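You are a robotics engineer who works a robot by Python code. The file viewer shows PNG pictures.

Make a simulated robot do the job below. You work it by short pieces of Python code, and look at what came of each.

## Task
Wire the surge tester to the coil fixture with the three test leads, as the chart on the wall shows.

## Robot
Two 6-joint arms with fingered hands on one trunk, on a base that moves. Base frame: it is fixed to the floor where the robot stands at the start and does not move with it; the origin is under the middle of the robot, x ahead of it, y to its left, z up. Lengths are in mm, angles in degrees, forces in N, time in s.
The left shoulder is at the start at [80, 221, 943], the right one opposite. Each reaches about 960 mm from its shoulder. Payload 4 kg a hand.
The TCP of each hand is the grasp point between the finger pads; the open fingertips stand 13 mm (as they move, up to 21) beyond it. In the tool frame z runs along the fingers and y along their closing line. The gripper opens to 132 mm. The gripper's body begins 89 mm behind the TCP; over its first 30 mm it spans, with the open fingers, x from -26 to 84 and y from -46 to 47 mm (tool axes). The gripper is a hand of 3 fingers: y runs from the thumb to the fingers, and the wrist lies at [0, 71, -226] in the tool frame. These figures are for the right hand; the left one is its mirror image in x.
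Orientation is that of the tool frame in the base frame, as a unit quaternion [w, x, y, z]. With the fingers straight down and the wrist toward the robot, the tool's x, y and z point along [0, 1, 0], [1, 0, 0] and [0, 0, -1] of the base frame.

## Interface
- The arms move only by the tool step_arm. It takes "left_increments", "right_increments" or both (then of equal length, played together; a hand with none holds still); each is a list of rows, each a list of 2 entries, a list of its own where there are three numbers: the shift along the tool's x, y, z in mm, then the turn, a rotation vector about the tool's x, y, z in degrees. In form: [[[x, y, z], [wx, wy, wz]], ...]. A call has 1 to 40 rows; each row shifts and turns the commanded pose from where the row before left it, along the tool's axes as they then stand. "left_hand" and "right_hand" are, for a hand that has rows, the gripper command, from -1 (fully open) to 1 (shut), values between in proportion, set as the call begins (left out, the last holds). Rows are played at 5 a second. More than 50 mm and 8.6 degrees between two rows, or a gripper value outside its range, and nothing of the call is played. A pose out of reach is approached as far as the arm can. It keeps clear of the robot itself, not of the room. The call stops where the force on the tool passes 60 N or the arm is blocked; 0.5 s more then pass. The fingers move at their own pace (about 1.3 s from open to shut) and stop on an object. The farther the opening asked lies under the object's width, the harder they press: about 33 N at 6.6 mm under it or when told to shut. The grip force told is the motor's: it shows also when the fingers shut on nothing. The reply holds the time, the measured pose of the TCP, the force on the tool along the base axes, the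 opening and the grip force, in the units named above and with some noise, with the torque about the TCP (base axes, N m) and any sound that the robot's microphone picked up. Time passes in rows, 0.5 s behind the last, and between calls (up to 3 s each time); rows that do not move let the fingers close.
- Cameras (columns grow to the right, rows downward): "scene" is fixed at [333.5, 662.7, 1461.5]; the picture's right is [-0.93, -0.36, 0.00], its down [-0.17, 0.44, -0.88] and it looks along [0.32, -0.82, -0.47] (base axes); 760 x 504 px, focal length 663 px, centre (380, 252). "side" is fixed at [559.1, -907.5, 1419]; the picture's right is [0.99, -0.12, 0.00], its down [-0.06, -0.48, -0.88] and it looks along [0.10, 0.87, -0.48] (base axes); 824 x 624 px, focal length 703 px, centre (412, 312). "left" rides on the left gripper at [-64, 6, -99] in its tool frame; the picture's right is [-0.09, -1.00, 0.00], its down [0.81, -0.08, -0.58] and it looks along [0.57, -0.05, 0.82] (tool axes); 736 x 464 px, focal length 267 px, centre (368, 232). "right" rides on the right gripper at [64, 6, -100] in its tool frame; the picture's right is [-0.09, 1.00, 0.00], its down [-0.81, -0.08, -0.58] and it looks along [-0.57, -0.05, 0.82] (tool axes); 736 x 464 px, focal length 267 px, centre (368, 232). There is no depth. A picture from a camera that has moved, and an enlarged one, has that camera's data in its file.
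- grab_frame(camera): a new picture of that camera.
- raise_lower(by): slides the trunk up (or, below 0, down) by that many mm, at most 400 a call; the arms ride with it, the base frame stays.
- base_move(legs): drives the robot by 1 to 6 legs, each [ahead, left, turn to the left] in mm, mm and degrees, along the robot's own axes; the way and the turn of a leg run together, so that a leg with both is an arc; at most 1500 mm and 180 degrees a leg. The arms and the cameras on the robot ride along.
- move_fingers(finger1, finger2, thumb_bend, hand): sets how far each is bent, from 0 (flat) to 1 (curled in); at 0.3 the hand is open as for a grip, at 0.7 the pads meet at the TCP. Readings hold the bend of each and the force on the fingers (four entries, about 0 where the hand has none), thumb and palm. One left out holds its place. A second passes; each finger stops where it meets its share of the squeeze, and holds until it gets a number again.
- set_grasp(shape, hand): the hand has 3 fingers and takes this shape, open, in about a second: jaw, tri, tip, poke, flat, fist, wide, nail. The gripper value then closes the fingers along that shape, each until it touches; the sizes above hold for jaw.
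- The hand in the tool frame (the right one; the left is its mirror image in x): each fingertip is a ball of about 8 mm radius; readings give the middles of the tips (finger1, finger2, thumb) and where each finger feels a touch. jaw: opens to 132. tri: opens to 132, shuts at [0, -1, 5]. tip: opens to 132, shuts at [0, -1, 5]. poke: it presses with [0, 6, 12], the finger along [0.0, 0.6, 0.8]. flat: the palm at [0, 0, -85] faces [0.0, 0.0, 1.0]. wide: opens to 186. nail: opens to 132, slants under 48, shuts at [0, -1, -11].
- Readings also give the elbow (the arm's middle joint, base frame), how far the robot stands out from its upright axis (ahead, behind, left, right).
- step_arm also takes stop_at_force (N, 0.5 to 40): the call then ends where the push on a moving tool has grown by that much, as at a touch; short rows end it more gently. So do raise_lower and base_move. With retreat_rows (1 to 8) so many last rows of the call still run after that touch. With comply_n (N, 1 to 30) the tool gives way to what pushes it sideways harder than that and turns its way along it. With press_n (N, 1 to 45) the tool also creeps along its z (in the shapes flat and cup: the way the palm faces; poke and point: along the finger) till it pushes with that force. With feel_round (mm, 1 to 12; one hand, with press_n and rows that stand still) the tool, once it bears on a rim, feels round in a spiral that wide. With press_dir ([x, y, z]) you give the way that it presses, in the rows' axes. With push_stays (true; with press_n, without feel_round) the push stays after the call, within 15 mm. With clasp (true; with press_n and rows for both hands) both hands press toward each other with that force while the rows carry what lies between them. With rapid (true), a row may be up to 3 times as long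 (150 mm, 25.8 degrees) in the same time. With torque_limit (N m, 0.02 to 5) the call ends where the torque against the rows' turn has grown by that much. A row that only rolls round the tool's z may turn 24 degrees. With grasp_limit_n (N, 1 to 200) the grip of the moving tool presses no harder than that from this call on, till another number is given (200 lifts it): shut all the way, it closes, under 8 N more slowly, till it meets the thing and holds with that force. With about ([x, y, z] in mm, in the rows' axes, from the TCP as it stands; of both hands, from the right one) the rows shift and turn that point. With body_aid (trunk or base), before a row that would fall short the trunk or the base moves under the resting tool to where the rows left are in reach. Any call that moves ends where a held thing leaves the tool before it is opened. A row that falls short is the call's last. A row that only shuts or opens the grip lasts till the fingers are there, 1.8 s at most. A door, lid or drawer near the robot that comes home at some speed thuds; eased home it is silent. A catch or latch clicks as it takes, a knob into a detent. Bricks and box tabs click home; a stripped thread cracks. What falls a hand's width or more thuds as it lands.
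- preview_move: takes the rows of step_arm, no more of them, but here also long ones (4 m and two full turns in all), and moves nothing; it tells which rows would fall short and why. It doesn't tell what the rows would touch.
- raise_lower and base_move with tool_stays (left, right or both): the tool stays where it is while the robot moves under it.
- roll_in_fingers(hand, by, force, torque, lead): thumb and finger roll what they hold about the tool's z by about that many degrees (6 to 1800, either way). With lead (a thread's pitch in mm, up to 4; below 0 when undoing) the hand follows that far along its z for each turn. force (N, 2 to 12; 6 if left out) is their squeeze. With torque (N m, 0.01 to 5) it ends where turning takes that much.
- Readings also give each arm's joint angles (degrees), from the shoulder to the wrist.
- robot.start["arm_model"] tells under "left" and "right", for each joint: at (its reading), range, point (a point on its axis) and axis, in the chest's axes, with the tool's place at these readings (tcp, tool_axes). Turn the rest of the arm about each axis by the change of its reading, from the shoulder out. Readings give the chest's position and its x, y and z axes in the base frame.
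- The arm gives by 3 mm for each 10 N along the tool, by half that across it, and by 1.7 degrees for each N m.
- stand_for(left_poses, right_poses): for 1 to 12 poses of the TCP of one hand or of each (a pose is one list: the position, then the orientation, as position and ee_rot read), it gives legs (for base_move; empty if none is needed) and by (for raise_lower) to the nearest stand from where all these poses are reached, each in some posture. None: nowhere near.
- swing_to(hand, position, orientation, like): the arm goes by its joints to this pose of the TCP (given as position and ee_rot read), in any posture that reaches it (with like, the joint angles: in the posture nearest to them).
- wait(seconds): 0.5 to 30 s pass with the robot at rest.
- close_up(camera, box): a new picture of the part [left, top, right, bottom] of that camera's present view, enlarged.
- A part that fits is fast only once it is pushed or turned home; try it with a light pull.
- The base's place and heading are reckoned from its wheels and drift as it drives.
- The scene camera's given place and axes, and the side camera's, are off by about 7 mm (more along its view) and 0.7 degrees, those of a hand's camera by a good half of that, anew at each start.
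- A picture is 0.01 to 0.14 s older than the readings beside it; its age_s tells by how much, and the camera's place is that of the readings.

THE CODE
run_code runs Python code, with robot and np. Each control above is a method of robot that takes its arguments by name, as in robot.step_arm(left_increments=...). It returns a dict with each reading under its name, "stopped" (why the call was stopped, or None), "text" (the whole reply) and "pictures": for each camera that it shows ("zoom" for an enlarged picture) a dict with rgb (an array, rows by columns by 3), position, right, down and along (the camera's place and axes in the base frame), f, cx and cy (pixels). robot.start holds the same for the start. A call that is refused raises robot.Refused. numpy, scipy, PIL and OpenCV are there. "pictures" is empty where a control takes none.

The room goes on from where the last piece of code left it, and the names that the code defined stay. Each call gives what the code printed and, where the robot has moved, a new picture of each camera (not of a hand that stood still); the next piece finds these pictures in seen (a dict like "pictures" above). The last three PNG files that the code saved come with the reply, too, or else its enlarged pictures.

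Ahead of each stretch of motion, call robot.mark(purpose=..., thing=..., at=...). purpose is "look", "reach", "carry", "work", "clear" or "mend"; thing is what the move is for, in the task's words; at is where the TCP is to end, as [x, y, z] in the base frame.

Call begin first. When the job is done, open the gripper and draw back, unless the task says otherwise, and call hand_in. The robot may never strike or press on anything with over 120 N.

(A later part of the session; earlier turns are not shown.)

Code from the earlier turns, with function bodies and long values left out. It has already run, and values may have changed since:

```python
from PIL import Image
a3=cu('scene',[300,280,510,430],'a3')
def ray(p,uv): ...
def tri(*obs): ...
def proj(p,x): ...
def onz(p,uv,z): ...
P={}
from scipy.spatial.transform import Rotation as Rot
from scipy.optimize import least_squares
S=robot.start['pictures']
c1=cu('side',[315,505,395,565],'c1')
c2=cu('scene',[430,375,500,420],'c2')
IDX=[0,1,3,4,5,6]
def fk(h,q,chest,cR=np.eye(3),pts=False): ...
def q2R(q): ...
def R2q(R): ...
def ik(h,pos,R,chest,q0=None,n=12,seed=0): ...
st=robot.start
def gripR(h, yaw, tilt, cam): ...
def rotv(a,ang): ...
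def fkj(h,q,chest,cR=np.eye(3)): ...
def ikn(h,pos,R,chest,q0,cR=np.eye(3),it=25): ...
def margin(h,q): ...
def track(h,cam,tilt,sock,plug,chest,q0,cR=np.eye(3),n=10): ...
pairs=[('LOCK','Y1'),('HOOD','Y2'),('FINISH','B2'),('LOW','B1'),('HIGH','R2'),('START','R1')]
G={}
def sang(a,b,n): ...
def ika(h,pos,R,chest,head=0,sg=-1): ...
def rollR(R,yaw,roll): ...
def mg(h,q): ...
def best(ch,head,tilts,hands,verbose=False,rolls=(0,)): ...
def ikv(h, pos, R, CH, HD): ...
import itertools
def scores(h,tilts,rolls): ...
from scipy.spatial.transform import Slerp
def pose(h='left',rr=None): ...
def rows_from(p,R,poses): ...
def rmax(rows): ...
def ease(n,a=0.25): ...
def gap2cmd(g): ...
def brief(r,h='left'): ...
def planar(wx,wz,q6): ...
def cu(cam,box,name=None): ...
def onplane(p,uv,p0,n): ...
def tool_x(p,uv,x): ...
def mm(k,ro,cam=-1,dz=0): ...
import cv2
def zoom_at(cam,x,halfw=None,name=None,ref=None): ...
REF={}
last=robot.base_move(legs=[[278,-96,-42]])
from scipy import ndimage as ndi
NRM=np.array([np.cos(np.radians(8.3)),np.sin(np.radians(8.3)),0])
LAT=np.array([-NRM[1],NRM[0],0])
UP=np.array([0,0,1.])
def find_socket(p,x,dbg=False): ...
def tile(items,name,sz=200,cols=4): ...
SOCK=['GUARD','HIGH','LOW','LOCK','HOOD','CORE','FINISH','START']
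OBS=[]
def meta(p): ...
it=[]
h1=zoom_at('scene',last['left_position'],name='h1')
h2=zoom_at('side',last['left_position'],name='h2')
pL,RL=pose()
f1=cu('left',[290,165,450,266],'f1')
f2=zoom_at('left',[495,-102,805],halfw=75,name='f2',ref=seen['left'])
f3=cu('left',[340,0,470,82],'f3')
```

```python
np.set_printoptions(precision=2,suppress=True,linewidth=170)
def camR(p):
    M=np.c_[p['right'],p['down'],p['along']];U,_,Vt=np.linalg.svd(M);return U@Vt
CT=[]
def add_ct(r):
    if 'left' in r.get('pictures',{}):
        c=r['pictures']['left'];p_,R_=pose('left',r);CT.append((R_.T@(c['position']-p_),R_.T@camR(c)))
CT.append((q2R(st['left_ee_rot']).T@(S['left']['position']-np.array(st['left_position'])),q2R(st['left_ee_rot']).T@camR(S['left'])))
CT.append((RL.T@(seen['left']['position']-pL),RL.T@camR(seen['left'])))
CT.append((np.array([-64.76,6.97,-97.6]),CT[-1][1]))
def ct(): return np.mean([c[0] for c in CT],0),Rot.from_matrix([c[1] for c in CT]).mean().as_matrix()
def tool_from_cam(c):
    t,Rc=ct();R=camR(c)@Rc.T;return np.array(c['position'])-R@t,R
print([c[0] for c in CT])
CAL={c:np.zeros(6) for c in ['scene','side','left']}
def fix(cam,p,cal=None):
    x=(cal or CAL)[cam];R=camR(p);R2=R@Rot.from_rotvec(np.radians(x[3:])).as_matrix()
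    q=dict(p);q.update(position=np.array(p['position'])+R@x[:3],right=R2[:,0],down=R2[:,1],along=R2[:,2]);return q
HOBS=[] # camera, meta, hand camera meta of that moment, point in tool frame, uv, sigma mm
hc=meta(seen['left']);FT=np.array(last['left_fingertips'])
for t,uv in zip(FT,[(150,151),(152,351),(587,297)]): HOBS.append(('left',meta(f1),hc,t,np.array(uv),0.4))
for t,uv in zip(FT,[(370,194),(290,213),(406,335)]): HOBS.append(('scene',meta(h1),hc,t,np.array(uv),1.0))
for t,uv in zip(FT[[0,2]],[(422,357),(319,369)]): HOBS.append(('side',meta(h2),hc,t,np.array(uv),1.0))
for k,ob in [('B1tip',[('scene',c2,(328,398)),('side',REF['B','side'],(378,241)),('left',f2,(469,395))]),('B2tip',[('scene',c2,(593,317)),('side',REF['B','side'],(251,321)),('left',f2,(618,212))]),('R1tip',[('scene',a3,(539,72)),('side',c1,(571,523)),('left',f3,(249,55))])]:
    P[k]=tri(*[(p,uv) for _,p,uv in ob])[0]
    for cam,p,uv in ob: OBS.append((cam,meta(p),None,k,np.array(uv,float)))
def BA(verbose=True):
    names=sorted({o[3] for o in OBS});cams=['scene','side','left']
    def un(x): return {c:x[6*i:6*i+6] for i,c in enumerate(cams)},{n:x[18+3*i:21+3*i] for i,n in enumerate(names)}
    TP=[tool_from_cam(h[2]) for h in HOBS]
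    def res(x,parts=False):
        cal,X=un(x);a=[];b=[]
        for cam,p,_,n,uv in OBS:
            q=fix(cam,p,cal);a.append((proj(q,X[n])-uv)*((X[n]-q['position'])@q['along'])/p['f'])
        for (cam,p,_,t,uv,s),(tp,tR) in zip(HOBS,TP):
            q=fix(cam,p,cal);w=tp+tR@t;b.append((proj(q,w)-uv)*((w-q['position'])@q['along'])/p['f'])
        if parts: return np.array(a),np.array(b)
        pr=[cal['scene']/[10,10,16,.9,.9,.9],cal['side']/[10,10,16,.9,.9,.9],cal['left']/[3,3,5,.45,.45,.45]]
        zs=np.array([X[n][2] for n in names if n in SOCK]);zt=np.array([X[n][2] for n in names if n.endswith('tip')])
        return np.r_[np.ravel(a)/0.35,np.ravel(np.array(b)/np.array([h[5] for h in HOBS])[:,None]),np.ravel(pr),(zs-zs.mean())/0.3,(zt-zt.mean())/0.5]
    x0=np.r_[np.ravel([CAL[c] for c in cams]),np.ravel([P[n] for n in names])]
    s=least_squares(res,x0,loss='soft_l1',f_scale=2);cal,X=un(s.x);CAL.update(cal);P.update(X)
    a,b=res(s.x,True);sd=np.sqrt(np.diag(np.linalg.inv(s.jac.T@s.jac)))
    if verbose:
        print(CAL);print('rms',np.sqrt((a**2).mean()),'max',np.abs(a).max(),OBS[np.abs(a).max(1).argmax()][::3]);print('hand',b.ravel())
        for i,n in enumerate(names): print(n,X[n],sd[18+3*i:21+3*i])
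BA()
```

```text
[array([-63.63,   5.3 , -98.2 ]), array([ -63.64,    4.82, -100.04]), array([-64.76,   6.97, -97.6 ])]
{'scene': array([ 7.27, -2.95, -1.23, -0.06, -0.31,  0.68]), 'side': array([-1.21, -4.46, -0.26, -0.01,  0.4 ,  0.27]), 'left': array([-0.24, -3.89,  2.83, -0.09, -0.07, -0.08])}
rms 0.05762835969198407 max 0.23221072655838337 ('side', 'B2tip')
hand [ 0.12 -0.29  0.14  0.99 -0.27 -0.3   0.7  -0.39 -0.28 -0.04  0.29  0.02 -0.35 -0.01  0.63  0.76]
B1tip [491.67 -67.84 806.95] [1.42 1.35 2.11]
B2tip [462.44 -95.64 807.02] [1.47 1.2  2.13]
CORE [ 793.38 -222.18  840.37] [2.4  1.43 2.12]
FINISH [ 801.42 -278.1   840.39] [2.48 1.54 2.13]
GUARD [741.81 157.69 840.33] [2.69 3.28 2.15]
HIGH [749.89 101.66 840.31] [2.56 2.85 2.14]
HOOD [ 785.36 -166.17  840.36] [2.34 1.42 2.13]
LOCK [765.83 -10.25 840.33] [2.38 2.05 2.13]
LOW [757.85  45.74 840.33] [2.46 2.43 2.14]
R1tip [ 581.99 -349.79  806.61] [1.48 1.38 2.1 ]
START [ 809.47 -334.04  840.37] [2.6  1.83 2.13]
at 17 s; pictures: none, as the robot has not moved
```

```python
def cmask(rgb,col):
    f=cv2.GaussianBlur(rgb,(0,0),0.8).astype(np.float32)+4;R,Gc,Bc=f[...,0],f[...,1],f[...,2]
    if col=='Y': return ((np.minimum(R,Gc)-Bc)/np.maximum(R,Gc)>0.40)&(R>Gc)&(R>45)
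    if col=='R': return ((R-np.maximum(Gc,Bc))/R>0.42)&(R>45)
    if col=='B': return ((Bc-R)/Bc>0.42)&(Bc>55)
PR,PLN,PIN=6.5,28.0,14.0
def adir(yaw,pit): y,p=np.radians([yaw,pit]);return np.array([np.cos(y)*np.cos(p),np.sin(y)*np.cos(p),np.sin(p)])
def projN(p,X):
    v=X-p['position'];z=v@p['along'];return np.c_[p['cx']+p['f']*(v@p['right'])/z,p['cy']+p['f']*(v@p['down'])/z]
TH=np.linspace(0,2*np.pi,72,endpoint=False)
def rims(x,r=None,L=None):
    r=r or PR;L=L or PLN
    a=adir(x[3],x[4]);e1=np.cross(UP,a);e1/=np.linalg.norm(e1);e2=np.cross(a,e1);c=np.outer(np.cos(TH),e1)+np.outer(np.sin(TH),e2)
    return np.vstack([x[:3]+(r-.3)*c,x[:3]-.3*a+r*c,x[:3]-(L-.6)*a+r*c,x[:3]-L*a+(r-.6)*c])
def finger_mask(p,tp,tR,tips):
    m=np.zeros(p['rgb'].shape[:2],np.uint8)
    for t,th in zip(np.array(tips),[0,0,1]):
        sg=-1 if th else 1;sh=(abs(t[1])-21)
        ch_=[(t,9.3 if th else 8.3),(np.array([t[0],sg*((32 if th else 35.5)+.75*sh),-13.]),10),(np.array([t[0],sg*((48 if th else 45)+.35*sh),-45.]),12.5),(np.array([t[0],sg*30,-90.]),13)]
        for (a,ra),(b,rb) in zip(ch_[:-1],ch_[1:]):
            for s in np.linspace(0,1,10):
                w=tp+tR@(a+(b-a)*s);z=(w-p['position'])@p['along']
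                if z>15:
                    u=proj(p,w)
                    if np.abs(u).max()<2e4: cv2.circle(m,(int(u[0]),int(u[1])),int((ra+(rb-ra)*s+.7)*p['f']/z),1,-1)
    return m>0
def fit_plug(pics,col,x0,free=(0,1,2,3,4),size=False,name=None,occ=None,prior=None,wts=None):
    # x = face centre xyz, yaw, pitch
    x=np.r_[np.array(x0,float),PR,PLN];fr=list(free)+([5,6] if size else []);MK=[cmask(p['rgb'],col).astype(np.float32) for p in pics]
    OC=[finger_mask(p,*occ) if occ else None for p in pics];xs=x.copy()
    for srch in [5,4,3,2,1.2,0.8]:
        E=[]
        for p,mk,oc in zip(pics,MK,OC):
            H=cv2.convexHull(projN(p,rims(x,x[5],x[6])).astype(np.float32))[:,0].astype(float);k=p['f']/((x[:3]-p['position'])@p['along'])
            H2=np.vstack([H,H[:1]]);d=np.r_[0,np.cumsum(np.linalg.norm(np.diff(H2,axis=0),axis=1))];ss=np.linspace(0,d[-1],120,endpoint=False);e=[]
            for s in ss:
                i=np.searchsorted(d,s,'right')-1;t=(H2[i+1]-H2[i])/(d[i+1]-d[i]);c=H2[i]+t*(s-d[i]);n=np.array([t[1],-t[0]])
                if n@(c-H.mean(0))<0: n=-n
                ts=np.arange(-srch*k,srch*k,0.25);pts=c+np.outer(ts,n)-.5
                if pts.min()<0 or pts[:,0].max()>mk.shape[1]-1 or pts[:,1].max()>mk.shape[0]-1: continue
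                v=ndi.map_coordinates(mk,[pts[:,1],pts[:,0]],order=1)>.5;j=np.where(v[:-1]&~v[1:])[0]
                if len(j)==0: continue
                j=j[-1] if srch<2.5 else j[np.abs(ts[j]).argmin()];q=c+n*(ts[j]+.125)
                if oc is not None and oc[int(q[1]),int(q[0])]: continue
                e.append(np.r_[q,n])
            E.append((np.array(e).reshape(-1,4),k))
        def res(v):
            y=x.copy();y[fr]=v;X=rims(y,y[5],y[6]);o=[]
            for i,(p,(e,k)) in enumerate(zip(pics,E)): o.append(((e[:,2:]@projN(p,X).T).max(1)-(e[:,:2]*e[:,2:]).sum(1))/k*(wts[i] if wts else 1))
            o.append((v-xs[fr])*(0.002 if prior is None else np.array(prior)));return np.concatenate(o)
        s=least_squares(res,x[fr],loss='cauchy',f_scale=max(.15,srch/4));x[fr]=s.x
    if name:
        ims=[]
        for p,(e,k) in zip(pics,E):
            im=p['rgb'].copy();H=cv2.convexHull(projN(p,rims(x,x[5],x[6])).astype(np.float32))
            cv2.polylines(im,[((H-.5)*16).astype(np.int32)],True,(0,255,0),1,cv2.LINE_AA,4)
            for q in e: cv2.circle(im,(int(q[0]),int(q[1])),1,(255,0,255),-1)
            u=proj(p,x[:3]+PIN*adir(x[3],x[4]));cv2.drawMarker(im,(int(u[0]),int(u[1])),(0,255,255),cv2.MARKER_CROSS,10,1)
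            c=proj(p,x[:3]-6*adir(x[3],x[4]));z=400/(76*k);ims.append(cv2.warpAffine(im,np.array([[z,0,200-c[0]*z],[0,z,200-c[1]*z]]),(400,400)))
        Image.fromarray(np.hstack(ims)).save(name+'.png')
    return (x if size else x[:5]),float(np.median(np.abs(s.fun))),[len(e) for e,_ in E]
PL={}
for k,x0,extra in [('B2',[472,-106,807,133,0],[fix('left',f2)]),('B1',[501,-78,807,133,0],[fix('left',f2)]),('R1',[583,-336,807,-95,0],[fix('left',f3)]),('R2',[542,-333,807,-95,0],[]),('Y1',[704,-58,807,-86.5,0],[]),('Y2',[663,-61,807,-86.5,0],[])]:
    pics=[fix(c,REF[k[0],c]) for c in ['scene','side']]+extra
    x,e,n=fit_plug(pics,k[0],x0,size=True,name='p'+k if k in('B1','R1','Y1') else None);PL[k]=x[:5];print(k,x,e,n)
```

```text
B2 [ 471.22 -105.23  807.39  134.91    0.05    5.99   28.33] 0.1500822537778908 [96, 101, 82]
B1 [500.32 -77.47 807.33 134.95  -0.36   5.9   28.32] 0.1405831337826194 [93, 102, 83]
R1 [ 583.05 -336.52  807.31  -95.27    0.1     6.49   28.2 ] 0.11712140049549408 [105, 104, 110]
R2 [ 542.48 -332.74  807.29  -95.32    1.37    6.59   28.23] 0.0857762860193072 [100, 104]
Y1 [704.43 -58.98 806.65 -86.76  -0.63   6.34  28.55] 0.0772100628459354 [110, 103]
Y2 [663.7  -61.16 806.69 -86.99  -0.39   6.34  28.46] 0.06352055921694583 [108, 101]
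at 17 s; pictures: pB1.png, pR1.png, pY1.png
```

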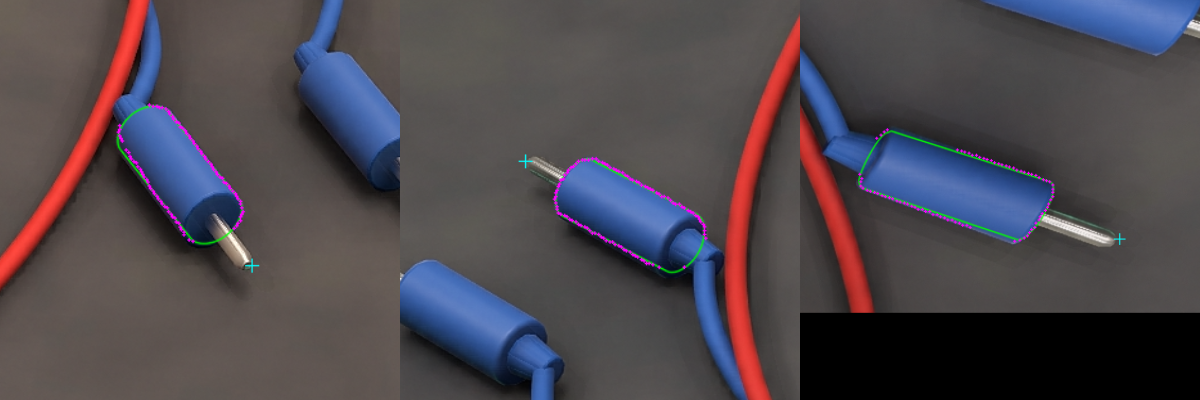

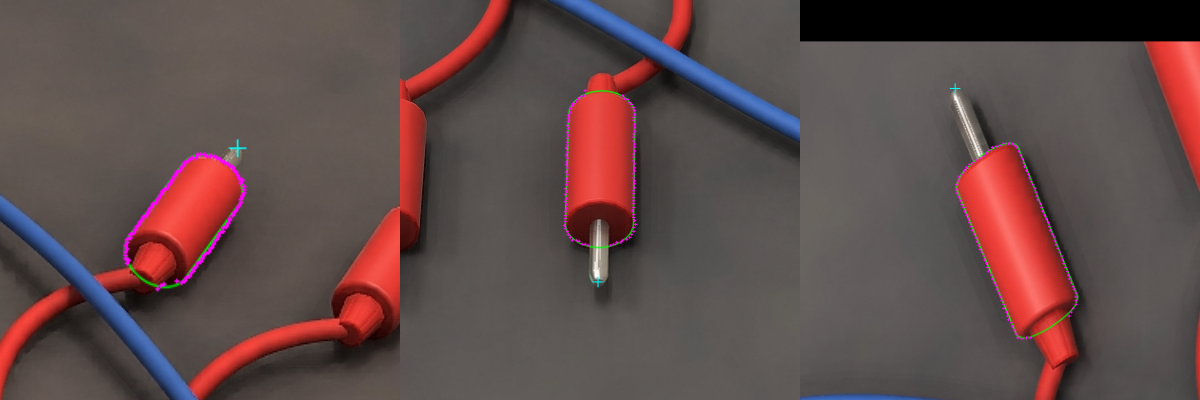

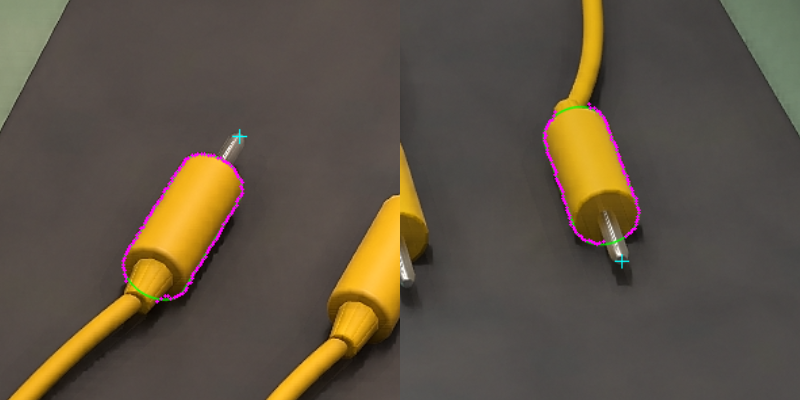

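```python
PLN=28.2;PIN=13.7
PHI=6.0;TILT=4.0;DTH=19.2
def grasp_pose(x,phi=None,tilt=None,d=None):
    phi=PHI if phi is None else phi;tilt=TILT if tilt is None else tilt;d=d or DTH
    a=adir(x[3],0);R=gripR('left',x[3]-phi,tilt,-1)
    return np.array([x[0],x[1],807.0])-d*a-R@np.array([15.5*np.sin(np.radians(phi)),0.07,4.3])+[0,0,2.8],R
def joints(p,R):
    return ika('left',p,R,np.array(last['chest position']),last['robot x, y, heading'][2])
def bez(C,s):
    C=np.array(C,float)
    while len(C)>1: C=(1-s)*C[:-1]+s*C[1:]
    return C[0]
def path(C,Rs,vmax=40,wmax=7.5,r0=0.0,r1=1.0,nmin=3):
    # Bezier through control points C, turning through the orientations Rs between r0 and r1
    ss=np.linspace(0,1,201);X=np.array([bez(C,s) for s in ss]);RR=Rot.from_matrix(Rs)
    an=np.r_[0,np.cumsum([np.degrees((RR[i].inv()*RR[i+1]).magnitude())+1e-6 for i in range(len(Rs)-1)])]
    sl=Slerp(an/an[-1],RR);u=np.clip((ss-r0)/(r1-r0),0,1);u=.5*u+.5*(3*u*u-2*u**3)
    c=np.r_[0,np.cumsum(np.hypot(np.linalg.norm(np.diff(X,axis=0),axis=1)/vmax,np.diff(u)*an[-1]/wmax))]
    n=max(nmin,int(np.ceil(c[-1]*1.2)));out=[]
    for e in ease(n,0.2):
        s=np.interp(e*c[-1],c,ss);out.append((bez(C,s),sl(min(1,np.interp(s,ss,u))).as_matrix()))
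    return out
def check(poses,show=False):
    Q=[joints(p,R) for p,R in poses]
    if any(q is None for q in Q): print('OUT OF REACH',[i for i,q in enumerate(Q) if q is None]);return
    Q=np.array(Q);print('n',len(Q),'margin %.0f'%min(mg('left',q) for q in Q),'max step',np.abs(np.diff(Q[:,IDX],axis=0)).max(0).round() if len(Q)>1 else '','end',Q[-1,IDX].round(),'min|q6| %.0f'%np.abs(Q[:,5]).min())
    if show:
        for q,(p,R) in zip(Q,poses): print(p,q[IDX].round())
gp,gR=grasp_pose(PL['Y1']);p0,R0=pose();pre=gp+[0,0,40]
poses=path([p0,(p0+pre)/2+[0,0,20],pre+[0,0,60],pre],[R0,gR],r1=0.92);check(poses,True)
rows=rows_from(p0,R0,poses);print(rmax(rows));print(robot.preview_move(left_increments=rows)['text'])
```

```text
n 25 margin -3 max step [  6.   1.   3.   6.   4. 349.] end [ 58. -23.  99.  23. -40. 150.] min|q6| 40
[ 557.82 -194.6  1028.86] [   0.  -42.  139.   -0. -107.   -1.]
[ 564.15 -187.79 1023.07] [   4.  -41.  138.   -2. -106.   -8.]
[ 573.04 -178.23 1015.09] [  10.  -41.  136.   -5. -105.  -18.]
[ 583.01 -167.5  1006.27] [  15.  -40.  135.   -8. -103.  -29.]
[ 592.95 -156.82  997.58] [  20.  -39.  133.  -11. -100.  -40.]
[ 602.13 -146.94  989.59] [ 25. -38. 131. -14. -96. -50.]
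[ 610.65 -137.78  982.17] [ 28. -37. 129. -16. -93. -59.]
[ 618.63 -129.19  975.19] [ 31. -36. 128. -18. -89. -68.]
[ 626.18 -121.08  968.51] [ 34. -35. 126. -19. -85. -77.]
[ 633.35 -113.37  962.07] [ 36. -34. 125. -19. -81. -85.]
[ 640.19 -106.    955.79] [ 38. -34. 123. -19. -76. -93.]
[646.75 -98.95 949.62] [  40.  -33.  122.  -19.  -72. -101.]
[653.05 -92.17 943.51] [  42.  -32.  120.  -18.  -68. -109.]
[659.11 -85.65 937.4 ] [  44.  -31.  119.  -17.  -64. -117.]
[664.95 -79.37 931.24] [  46.  -30.  117.  -15.  -60. -125.]
[670.57 -73.33 924.98] [  48.  -30.  116.  -12.  -56. -134.]
[675.98 -67.51 918.55] [  49.  -29.  114.   -9.  -53. -144.]
[681.17 -61.92 911.86] [  51.  -28.  112.   -5.  -50. -154.]
[686.15 -56.57 904.79] [  52.  -27.  111.    0.  -47. -164.]
[690.88 -51.48 897.16] [  54.  -26.  109.    5.  -45. -175.]
[695.26 -46.77 888.76] [ 55. -25. 107.  11. -44. 174.]
[698.88 -42.87 879.98] [ 56. -25. 104.  16. -43. 163.]
[701.4  -40.16 871.5 ] [ 57. -24. 102.  20. -42. 155.]
[703.26 -38.16 859.94] [ 58. -23. 100.  22. -41. 151.]
[703.51 -37.9  853.98] [ 58. -23.  99.  23. -40. 150.]
(np.float64(17.10324604805698), np.float64(6.913634786582764))
left hand would fall short: row 4, 5, 6, 7, 8, 9, 10, 11, 12, 13, 14, 15 (row 4: the arm would meet the robot's body; short by 6.0 mm and 2.0 degrees; another posture of the arm reaches the last pose; with body_aid the robot looks for a place from which the rows are in reach)
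left fingertips at the last pose, as now bent (base frame): [[684.0, -25.0, 849.0], [683.0, -49.0, 850.0], [726.0, -39.0, 851.0]]
at 17 s; pictures: scene, side
```

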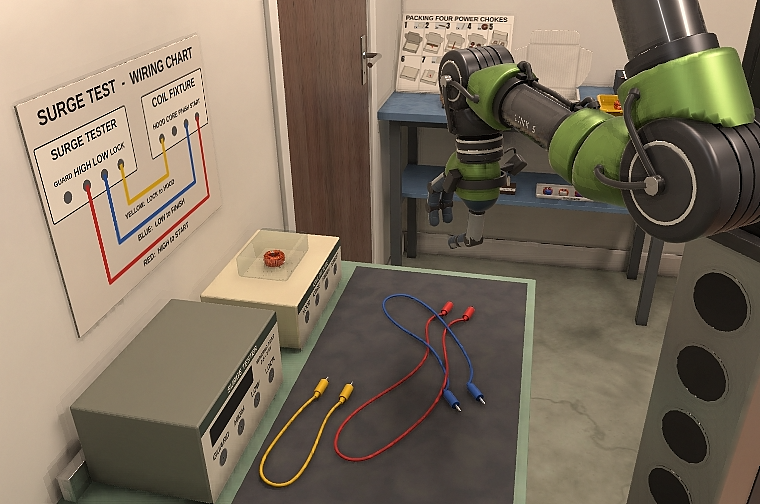

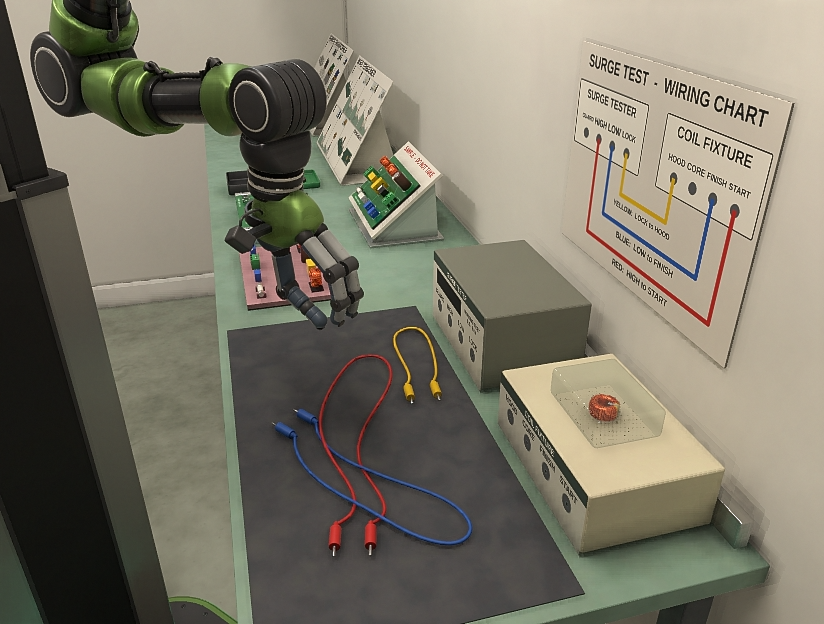

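```python
def hand_pose(face,yaw,cam,roll=0,phi=None,tilt=None,d=None):
    phi=PHI if phi is None else phi;tilt=TILT if tilt is None else tilt;d=d or DTH
    a=adir(yaw,0);R=gripR('left',yaw+cam*phi,tilt,cam)
    p=-d*a-R@np.array([-cam*15.5*np.sin(np.radians(phi)),0.07,4.3])+[0,0,2.8];Q=rotv(a,np.radians(roll))
    return np.array(face,float)+Q@p,Q@R
hd=last['robot x, y, heading'][2]
for cz in [1559,1585]:
  c=np.r_[last['chest position'][:2],cz];print('chest',cz)
  for cam in [-1,1]:
    print(' cam',cam)
    for k in ['Y1','Y2','B2','B1','R2','R1']:
        p,R=hand_pose(PL[k][:3],PL[k][3],cam);o=[ika('left',p+[0,0,dz],R,c,hd) for dz in [0,35]];print('   ',k,*[None if q is None else q[IDX].round() for q in o])
    for k in ['LOCK','HOOD','LOW','FINISH','HIGH','START']:
        o=[ika('left',*hand_pose(P[k],8.15,cam,ro),c,hd) for ro in [0,-12,12]];print('   ',k,*[None if q is None else q[IDX].round() for q in o])
```

```text
chest 1559
 cam -1
    Y1 [ 58. -20.  89.  26. -34. 146.] [ 58. -22.  97.  23. -40. 150.]
    Y2 [ 61. -26.  93.  30. -34. 140.] [ 61. -28. 101.  27. -39. 144.]
    B2 [ 37. -32.  96.  24. -97.  42.] [  37.  -35.  104.   25. -101.   44.]
    B1 [  48.  -28.   95.   18. -102.   33.] [  48.  -31.  102.   19. -107.   34.]
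    R2 [-34. -20.  90. -43. -55. -93.] [-34. -23.  98. -40. -59. -98.]
    R1 [ -24.  -18.   88.  -41.  -50. -102.] [ -24.  -20.   96.  -38.  -54. -107.]
    LOCK [ 41.  -9.  87. -41. -80. -76.] [ 50. -10.  89. -29. -74. -86.] [ 32.  -6.  80. -51. -87. -69.]
    HOOD [ 16.  -0.  77. -36. -95. -57.] [ 23.  -5.  84. -28. -87. -62.] [  10.    6.   67.  -43. -102.  -53.]
    LOW [ 52. -10.  87. -42. -73. -84.] [ 61.  -9.  88. -28. -69. -96.] [ 43.  -8.  82. -53. -80. -75.]
    FINISH [  3.  13.  62. -32. -99. -45.] [  8.   6.  72. -25. -92. -49.] [  -0.   22.   44.  -37. -104.  -41.]
    HIGH [ 62.  -9.  86. -41. -66. -93.] [  71.   -7.   86.  -26.  -64. -106.] [ 53.  -9.  83. -55. -71. -81.]
    START [ -1.  21.  49. -29. -98. -40.] [  3.  13.  63. -24. -92. -43.] None
 cam 1
    Y1 [  53.   -0.   71.    2. -111.   -3.] [  53.   -2.   80.    2. -118.   -3.]
    Y2 [  54.   -7.   78.    1. -112.   -4.] [  54.   -9.   86.    1. -118.   -4.]
    B2 [-34. -34.  97. -29. -92. -48.] [-34. -37. 105. -29. -97. -51.]
    B1 [-13. -36.  98. -37. -81. -63.] [-13. -38. 106. -37. -85. -66.]
    R2 [ -7. -10.  81.  32. -96.  45.] [  -7.  -12.   89.   33. -102.   48.]
    R1 [ -2.  -5.  77.  30. -99.  41.] [  -2.   -7.   85.   31. -104.   44.]
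    LOCK [ 66.  -8.  85.  40. -84.  72.] [ 74.  -4.  79.  49. -91.  65.] [ 57. -10.  89.  29. -77.  81.]
    HOOD [ 37.  -9.  86.  40. -65.  94.] [ 46.  -9.  83.  55. -70.  82.] [ 28.  -7.  86.  25. -64. 108.]
    LOW [ 76.  -5.  82.  38. -90.  65.] [ 83.  -0.  74.  47. -97.  59.] [ 68.  -8.  87.  29. -82.  72.]
    FINISH [ 19.  -2.  80.  36. -54. 111.] [ 26.  -5.  79.  54. -54.  95.] [ 12.   2.  77.  20. -57. 124.]
    HIGH [ 84.  -1.  78.  36. -94.  58.] [  90.    5.   68.   44. -101.   54.] [ 77.  -5.  84.  28. -86.  64.]
    START [ 12.   3.  74.  33. -49. 118.] [ 17.  -0.  74.  53. -47. 101.] [  6.   8.  69.  18. -54. 131.]
chest 1585
 cam -1
    Y1 [ 58. -18.  83.  29. -31. 142.] [ 58. -21.  92.  25. -36. 147.]
    Y2 [ 61. -23.  87.  34. -31. 136.] [ 61. -26.  95.  29. -35. 141.]
    B2 [ 37. -30.  90.  24. -93.  40.] [ 37. -33.  99.  25. -98.  42.]
    B1 [ 48. -26.  88.  18. -98.  31.] [  48.  -29.   97.   18. -104.   33.]
    R2 [-34. -18.  83. -45. -52. -89.] [-34. -21.  92. -42. -56. -94.]
    R1 [-24. -16.  82. -43. -46. -98.] [ -24.  -19.   90.  -40.  -51. -103.]
    LOCK [ 41.  -8.  80. -42. -76. -73.] [ 50.  -9.  83. -30. -70. -84.] [ 32.  -5.  74. -51. -84. -65.]
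    HOOD [ 16.   1.  71. -36. -91. -54.] [ 23.  -3.  78. -28. -83. -60.] [ 10.   8.  59. -43. -98. -49.]
    LOW [ 52.  -8.  81. -43. -70. -81.] [ 61.  -8.  83. -29. -65. -94.] [ 43.  -6.  76. -54. -77. -71.]
    FINISH [  3.  15.  53. -31. -94. -42.] [  8.   7.  65. -25. -87. -47.] [ -0.  27.  30. -36. -96. -35.]
    HIGH [ 62.  -7.  80. -42. -63. -89.] [  71.   -6.   80.  -27.  -60. -104.] [ 53.  -7.  76. -56. -69. -77.]
    START [ -1.  25.  37. -29. -92. -36.] [  3.  15.  55. -24. -87. -41.] None
 cam 1
    Y1 [  53.    2.   64.    2. -106.   -3.] [  53.   -1.   74.    2. -113.   -3.]
    Y2 [  54.   -4.   71.    1. -107.   -4.] [  54.   -7.   80.    1. -113.   -4.]
    B2 [-34. -32.  91. -29. -89. -46.] [-34. -35.  99. -29. -93. -49.]
    B1 [-13. -33.  92. -38. -78. -61.] [-13. -36. 100. -37. -82. -64.]
    R2 [ -7.  -8.  74.  32. -92.  43.] [ -7. -10.  83.  32. -98.  46.]
    R1 [ -2.  -3.  70.  30. -95.  39.] [  -2.   -6.   79.   30. -100.   42.]
    LOCK [ 66.  -6.  79.  41. -80.  69.] [ 74.  -3.  72.  49. -88.  61.] [ 57.  -9.  83.  29. -73.  78.]
    HOOD [ 37.  -7.  80.  42. -61.  91.] [ 46.  -7.  76.  56. -67.  78.] [ 28.  -6.  80.  26. -59. 105.]
    LOW [ 76.  -3.  76.  39. -86.  62.] [ 83.   2.  67.  46. -94.  56.] [ 68.  -7.  81.  29. -78.  70.]
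    FINISH [ 19.  -1.  73.  38. -50. 107.] [ 26.  -3.  72.  57. -51.  90.] [ 12.   3.  70.  21. -52. 122.]
    HIGH [ 84.   1.  71.  36. -90.  55.] [ 90.   7.  60.  43. -98.  50.] [ 77.  -4.  78.  28. -82.  62.]
    START [ 12.   5.  67.  36. -45. 114.] [ 17.   2.  67.  57. -44.  95.] [  6.  10.  62.  19. -49. 128.]
at 17 s; pictures: none, as the robot has not moved
```

```python
def elbow_local(Q):
    u=G['left']['PP'][2]-G['left']['PP'][1];L=np.linalg.norm(u);an=np.radians(Q[...,1])+np.arctan2(u[0],-u[2]);y=np.radians(Q[...,0])
    return np.stack([77+L*np.sin(an)*np.cos(y),221+L*np.sin(an)*np.sin(y),-L*np.cos(an)],-1)
chp=np.array(last['chest position']);cR=np.array(last['chest axes']).T;q0=np.array(last['left_joint angles']);p0,R0=pose()
def probe(qs):
    ps=[fkj('left',q,chp,cR)[:2] for q in qs];t=robot.preview_move(left_increments=rows_from(p0,R0,ps))['text'];return t.split('\n')[0]
import re
for q1 in [20,35,50,70]:
    q2s=list(range(-10,-44,-2))
    qs=[np.array([0,-30,0,120,0,-90,0.]),np.array([0,-10,0,100,0,-90,0.])]+[np.array([q1,q2,0,100,0,-90,0.]) for q2 in q2s]
    t=probe(qs);m=re.search(r'row (\d+)',t)
    if m:
        i=int(m.group(1))-3;print(q1,q2s[i],elbow_local(np.array([q1,q2s[i]])),t[:150])
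    else: print(q1,t)
```

```text
20 -26 [ -44.34  176.84 -354.02] left hand would fall short: row 11, 12, 13, 14, 15, 16, 17, 18, 19 (row 11: the arm would meet the robot's body; short by 5.0 mm and 0.0 degrees; no c
35 -26 [ -28.77  146.94 -354.02] left hand would fall short: row 11, 12, 13, 14, 15, 16, 17, 18, 19 (row 11: the arm would meet the robot's body; short by 5.0 mm and 0.0 degrees; no c
50 -26 [  -6.    122.09 -354.02] left hand would fall short: row 11, 12, 13, 14, 15, 16, 17, 18, 19 (row 11: the arm would meet the robot's body; short by 10.0 mm and 1.0 degrees; no 
70 every row is in reach
at 17 s; pictures: scene, side
```

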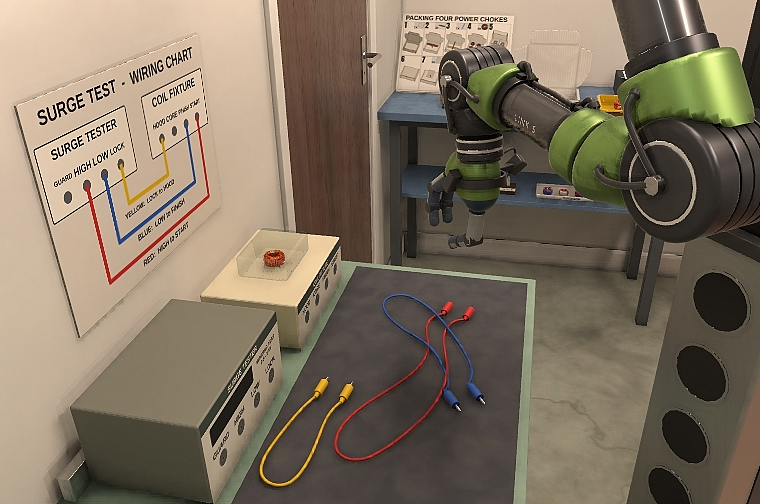

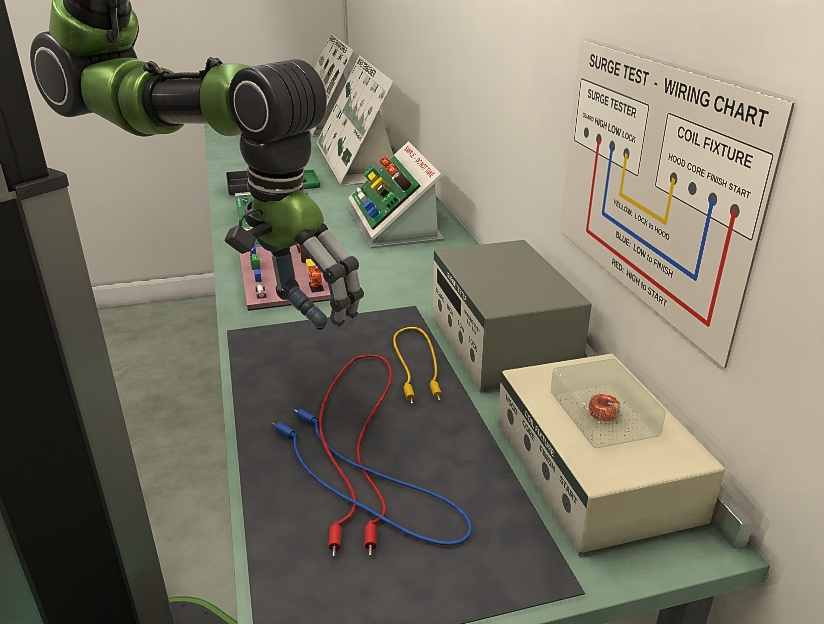

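```python
zs=list(range(1460,1581,20))
B=np.array(list(itertools.product([130,160,190,220,250],range(-240,61,20),[-65,-58,-50,-42,-35,-28,-20])),float)
ST=np.array([[b[0],b[1],z,b[2]] for b in B for z in zs]);CH=ST[:,:3];HD=ST[:,3]
def mm(face,yaw,cam,ro=0,dz=0):
    p,R=hand_pose(face,yaw,cam,ro);Q,m=ikv('left',p+[0,0,dz],R,CH,HD)
    el=np.maximum(np.maximum((Q[:,1]+24)*2.5,8-Q[:,0]),Q[:,0]-66)
    m=np.minimum(np.minimum(m,Q[:,2]-33),el);return m,Q
TR={}
for s,k in pairs:
    for cam in [-1,1]:
        m0,Q0=mm(PL[k][:3],PL[k][3],cam);m1,_=mm(PL[k][:3],PL[k][3],cam,dz=20);b=[]
        for ro in [-12,0]:
            m2,Q2=mm(P[s],8.15,cam,ro);dy=8.15-PL[k][3]
            short=np.abs((Q2[:,5]-Q0[:,5])+(Q2[:,0]-Q0[:,0])-dy)<150
            b.append(np.where(short,np.minimum(np.minimum(m0,m1+3),m2),-99))
        TR[k,cam]=np.max(b,0)
for nm,sel in [('all -1',{k:[-1] for _,k in pairs}),('R1 free',{k:[-1,1] if k=='R1' else [-1] for _,k in pairs}),('free',{k:[-1,1] for _,k in pairs}),('blue,red',{k:[-1,1] for k in ['B1','B2','R1','R2']})]:
    tot=np.min([np.max([TR[k,c] for c in cs],0) for k,cs in sel.items()],0);print(nm)
    for i in np.argsort(-tot)[:6]: print('  ',ST[i],int(tot[i]),{k:(int(TR[k,-1][i]),int(TR[k,1][i])) for _,k in pairs})
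```

```text
all -1
   [ 250. -120. 1480.  -20.] 10 {'Y1': (11, -6), 'Y2': (10, -6), 'B2': (12, -99), 'B1': (16, -99), 'R2': (27, 13), 'R1': (14, 11)}
   [ 190. -100. 1460.  -28.] 8 {'Y1': (9, -9), 'Y2': (8, -9), 'B2': (12, -99), 'B1': (10, -99), 'R2': (24, 8), 'R1': (9, 7)}
   [ 250.  -80. 1500.  -28.] 8 {'Y1': (8, -2), 'Y2': (10, -1), 'B2': (14, -99), 'B1': (21, -99), 'R2': (24, 18), 'R1': (8, 17)}
   [ 220. -120. 1460.  -20.] 7 {'Y1': (10, -9), 'Y2': (7, -9), 'B2': (11, -99), 'B1': (11, -99), 'R2': (24, 9), 'R1': (11, 8)}
   [ 130.   40. 1460.  -65.] 7 {'Y1': (10, -8), 'Y2': (9, -9), 'B2': (7, -99), 'B1': (10, -99), 'R2': (23, 9), 'R1': (8, 8)}
   [ 250. -120. 1460.  -20.] 7 {'Y1': (10, -9), 'Y2': (7, -9), 'B2': (8, -99), 'B1': (14, -99), 'R2': (24, 10), 'R1': (12, 8)}
R1 free
   [ 250. -100. 1520.  -20.] 14 {'Y1': (18, 1), 'Y2': (15, 1), 'B2': (14, -99), 'B1': (24, -99), 'R2': (31, 20), 'R1': (-99, 19)}
   [ 250.  -60. 1520.  -28.] 13 {'Y1': (13, 2), 'Y2': (14, 2), 'B2': (15, -99), 'B1': (24, -99), 'R2': (26, 23), 'R1': (-99, 21)}
   [ 250. -100. 1500.  -20.] 13 {'Y1': (16, -2), 'Y2': (13, -1), 'B2': (16, -99), 'B1': (21, -99), 'R2': (28, 17), 'R1': (-2, 16)}
   [ 250.  -80. 1500.  -20.] 13 {'Y1': (18, 0), 'Y2': (13, 0), 'B2': (15, -99), 'B1': (22, -99), 'R2': (26, 19), 'R1': (-99, 18)}
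   [ 130.   40. 1480.  -58.] 12 {'Y1': (17, -4), 'Y2': (12, -4), 'B2': (12, -99), 'B1': (15, -99), 'R2': (24, 14), 'R1': (-99, 13)}
   [ 130.   60. 1480.  -65.] 12 {'Y1': (16, -4), 'Y2': (12, -5), 'B2': (13, -99), 'B1': (15, -99), 'R2': (25, 13), 'R1': (-17, 12)}
free
   [ 250. -100. 1520.  -20.] 14 {'Y1': (18, 1), 'Y2': (15, 1), 'B2': (14, -99), 'B1': (24, -99), 'R2': (31, 20), 'R1': (-99, 19)}
   [ 250.  -60. 1520.  -28.] 13 {'Y1': (13, 2), 'Y2': (14, 2), 'B2': (15, -99), 'B1': (24, -99), 'R2': (26, 23), 'R1': (-99, 21)}
   [ 250. -100. 1500.  -20.] 13 {'Y1': (16, -2), 'Y2': (13, -1), 'B2': (16, -99), 'B1': (21, -99), 'R2': (28, 17), 'R1': (-2, 16)}
   [ 250.  -80. 1500.  -20.] 13 {'Y1': (18, 0), 'Y2': (13, 0), 'B2': (15, -99), 'B1': (22, -99), 'R2': (26, 19), 'R1': (-99, 18)}
   [ 130.   40. 1480.  -58.] 12 {'Y1': (17, -4), 'Y2': (12, -4), 'B2': (12, -99), 'B1': (15, -99), 'R2': (24, 14), 'R1': (-99, 13)}
   [ 130.   60. 1480.  -65.] 12 {'Y1': (16, -4), 'Y2': (12, -5), 'B2': (13, -99), 'B1': (15, -99), 'R2': (25, 13), 'R1': (-17, 12)}
blue,red
   [ 250. -120. 1520.  -20.] 18 {'Y1': (15, 0), 'Y2': (10, 0), 'B2': (19, -99), 'B1': (21, -99), 'R2': (33, 19), 'R1': (-2, 18)}
   [ 250.  -80. 1520.  -28.] 17 {'Y1': (10, 1), 'Y2': (10, 1), 'B2': (17, -99), 'B1': (21, -99), 'R2': (25, 21), 'R1': (-1, 20)}
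   [ 250.  -60. 1540.  -35.] 17 {'Y1': (7, 4), 'Y2': (5, 5), 'B2': (19, -99), 'B1': (17, -99), 'R2': (25, 24), 'R1': (-3, 23)}
   [ 250.  -40. 1520.  -35.] 17 {'Y1': (7, 2), 'Y2': (10, 3), 'B2': (17, -99), 'B1': (21, -99), 'R2': (22, 23), 'R1': (-3, 22)}
   [ 250. -140. 1540.  -20.] 17 {'Y1': (9, 2), 'Y2': (5, 2), 'B2': (18, -99), 'B1': (17, -99), 'R2': (37, 20), 'R1': (-3, 19)}
   [ 250. -100. 1540.  -28.] 17 {'Y1': (10, 3), 'Y2': (4, 3), 'B2': (20, -99), 'B1': (17, -99), 'R2': (29, 23), 'R1': (-1, 21)}
at 17 s; pictures: none, as the robot has not moved
```

```python
NB=np.array([242,-112,1495.]);NH=-20
Rrel=rotv(UP,np.radians(hd-NH))
def as_now(p,R): return chp+Rrel@(np.array(p)-NB),Rrel@R
for k,(face,yaw,ro) in {**{k:(PL[k][:3],PL[k][3],0) for k in PL},**{k:(P[k],8.15,-10) for k in ['LOCK','HOOD','LOW','FINISH','HIGH','START']}}.items():
    p,R=hand_pose(face,yaw,-1,ro);o=[ika('left',p+[0,0,dz],R,NB,NH) for dz in [0,35]]
    q=o[1];t=probe([np.array([0,-20,0,110,0,-90,0.]),np.array([q[0],max(q[1],-20),0,100,q[4]/2,-80,q[6]/2]),q,o[0]]) if o[0] is not None else None
    print(k,*[None if q is None else q[IDX].round() for q in o],t and t[:100])
th=np.radians(NH-hd);dxy=rotv(UP,-np.radians(hd)-th/2)@np.r_[NB[:2]-chp[:2],0]/np.sinc(th/2/np.pi);print(dxy,np.degrees(th))
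print('tcp then',NB+Rrel.T@(p0-chp))
```

```text
B2 [-24. -22. 103.  39. -90.  81.] [-24. -23. 109.  39. -94.  85.] every row is in reach
B1 [-14. -22. 102.  37. -96.  74.] [ -14.  -23.  109.   38. -101.   77.] every row is in reach
R1 [ -50.    1.   82.  -36.  -62. -108.] [ -50.   -0.   89.  -35.  -67. -112.] every row is in reach
R2 [ -56.   -2.   84.  -38.  -65. -103.] [ -56.   -3.   91.  -36.  -70. -107.] every row is in reach
Y1 [   0.  -17.   99.  -12.  -43. -156.] [   0.  -18.  106.  -11.  -48. -157.] every row is in reach
Y2 [  -4.  -23.  103.  -15.  -42. -150.] [  -4.  -24.  109.  -14.  -48. -152.] every row is in reach
LOCK [  2.  -4.  94. -30. -96. -69.] [   2.   -4.  100.  -30. -102.  -72.] every row is in reach
HOOD [ -17.   10.   77.  -26. -103.  -51.] [ -17.   10.   84.  -27. -108.  -54.] every row is in reach
LOW [ 10.  -7.  97. -30. -92. -77.] [ 10.  -8. 103. -31. -97. -80.] every row is in reach
FINISH [ -26.   26.   54.  -23. -100.  -40.] [ -26.   25.   62.  -24. -106.  -43.] every row is in reach
HIGH [ 20.  -9.  99. -30. -87. -85.] [ 20. -10. 105. -30. -92. -88.] every row is in reach
START [-29.  40.  31. -22. -92. -33.] [ -29.   35.   45.  -22. -101.  -37.] every row is in reach
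[-21.39  75.53   0.  ] 22.4
tcp then [554.76   6.2  967.  ]
at 17 s; pictures: scene, side
```

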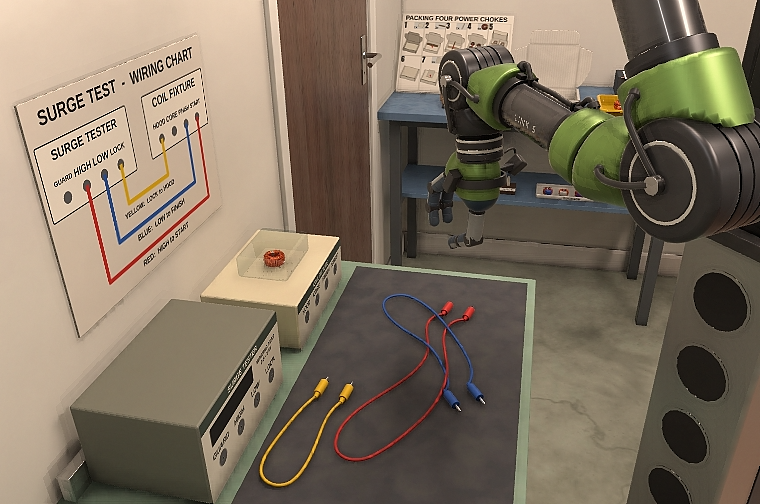

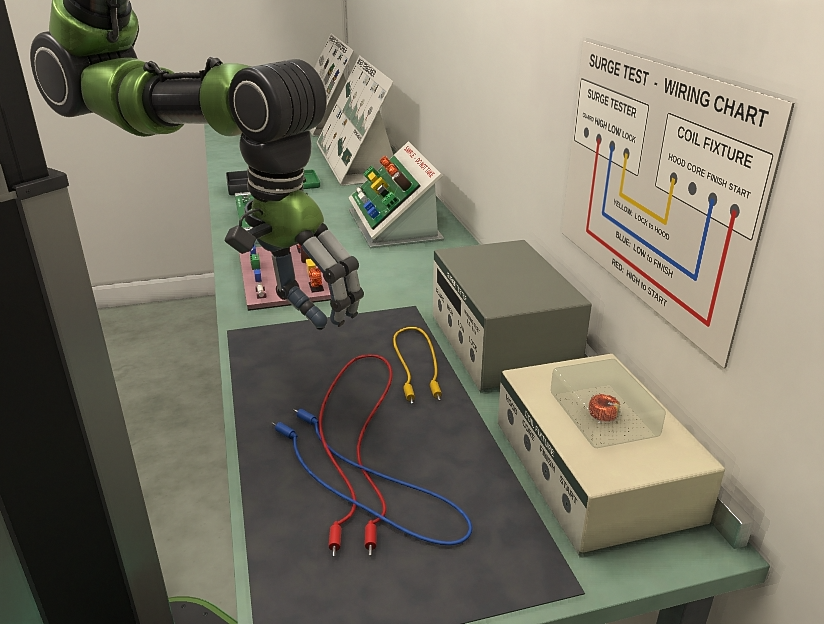

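```python
NB=np.array([242,-119,1495.])
dxy=rotv(UP,-np.radians(hd)-th/2)@np.r_[NB[:2]-chp[:2],0]/np.sinc(th/2/np.pi)
robot.mark(purpose='reach',thing='yellow test lead',at=[555,0,967])
last=robot.base_move(legs=[[float(dxy[0]),float(dxy[1]),22.4]]);print(last['stopped'],last['robot x, y, heading'])
last=robot.raise_lower(by=-64);brief(last)
```

```text
None [241.3, -118.3, -19.8]
t 20.5 stopped None
  position [555.6, 1.4, 966.7]
  ee_rot [0.214, 0.79, 0.555, 0.151]
  contact_force [-0.1, -0.2, 0.1]
  wrist_torque [0.04, -0.02, -0.03]
  finger_gap 26.9
  grip_force 0.1
  finger forces [0.0, 0.1, 0.1, 0.1, 0.0, 0.0]
  fingertips [[-12.1, 20.1, 4.7], [12.3, 20.0, 4.8], [-0.3, -21.8, 4.3]]
  joint angles [-1.1, -42.0, 0.0, 139.6, 0.2, -107.3, 1.1]
  chest [242.8, -118.8, 1494.3] [241.3, -118.3, -19.8]
at 20 s; pictures: scene, right, left, side
```

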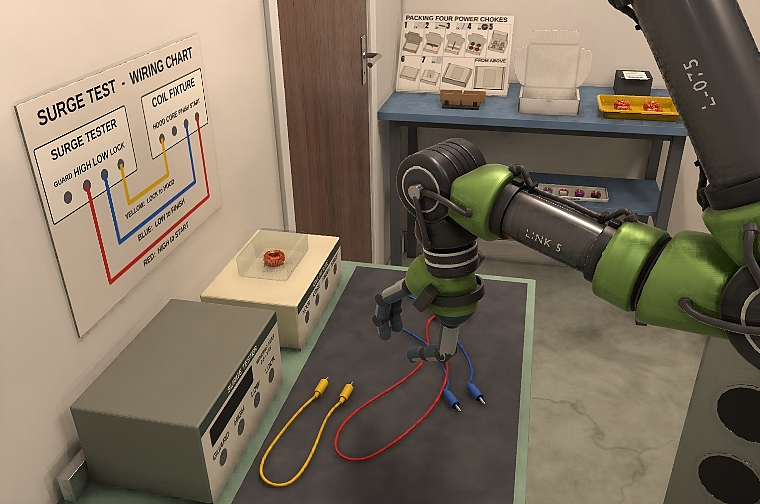

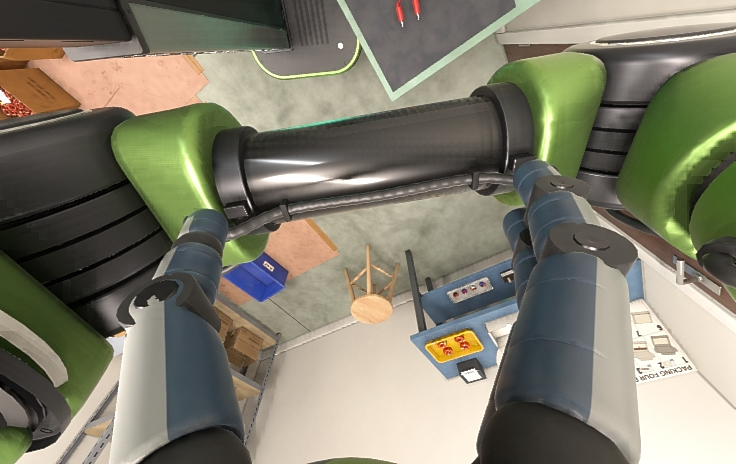

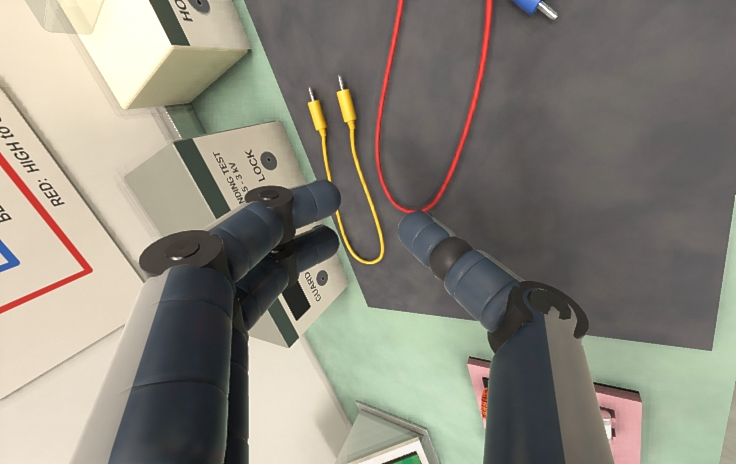

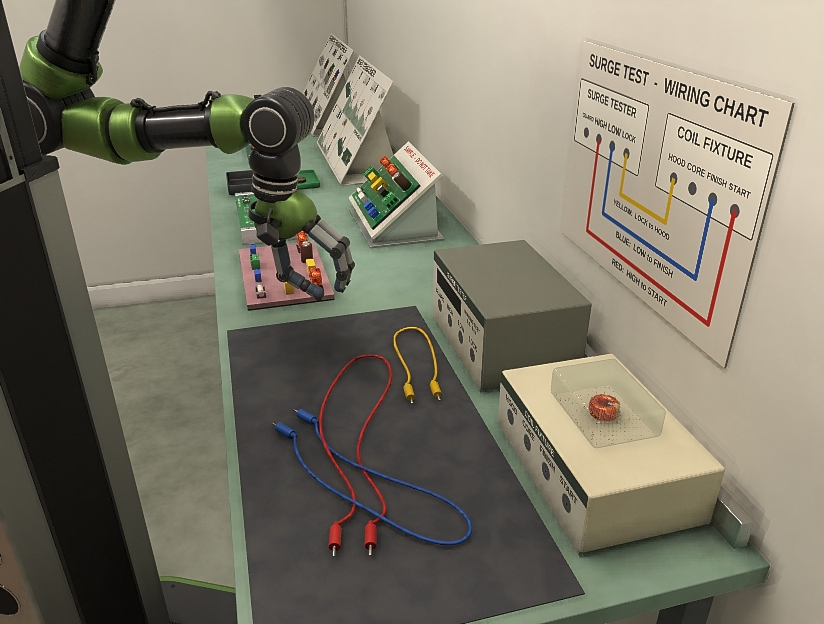

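```python
add_ct(last)
for o in OBS:
    if o[0]=='left': o[1]['old']=True
for h in HOBS:
    if h[0]!='left': h[2]['old']=True
HOBS[:3]=[(a,b,{k:v for k,v in c.items() if k!='old'},d,e,f) for a,b,c,d,e,f in HOBS[:3]]
def add_sockets(keys,name=None):
    it=[];base=last['pictures']['left'] if 'left' in last.get('pictures',{}) else robot.grab_frame(camera='left')['pictures']['left']
    for k in keys:
        p=zoom_at('left',P[k],ref=fix('left',base),halfw=max(61.4,267*20/np.linalg.norm(P[k]-base['position'])));c=find_socket(fix('left',p),P[k])
        kk=p['f']/((P[k]-p['position'])@p['along']);print(k,'off mm',(c-proj(fix('left',p),P[k]))/kk);OBS.append(('left',meta(p),None,k,c));it.append((p,c,14*kk))
    if name: tile(it,name,200,len(it))
add_sockets(['LOCK','GUARD'])
hc2=meta(last['pictures']['left']);FT2=np.array(last['left_fingertips'])
g1=cu('left',[272,65,395,143],'g1')
g2=zoom_at('scene',last['left_position'],name='g2');g3=zoom_at('side',last['left_position'],name='g3')
tp,tR=tool_from_cam(hc2)
for t in FT2: print(proj(fix('scene',g2),tp+tR@t),proj(fix('side',g3),tp+tR@t))
for k in ['Y1','Y2']: print(fit_plug([fix('left',g1)],'Y',PL[k],free=(0,1,3)),PL[k])
```

```text
LOCK off mm [-3.28 -4.72]
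GUARD off mm [-2.93 -4.4 ]
Traceback (most recent call last):
  File "code30", line 15, in <module>
    hc2=meta(last['pictures']['left']);FT2=np.array(last['left_fingertips'])
             ~~~~~~~~~~~~~~~~^^^^^^^^
KeyError: 'left'
at 20 s; pictures: 094_zoom.png, 095_zoom.png
```

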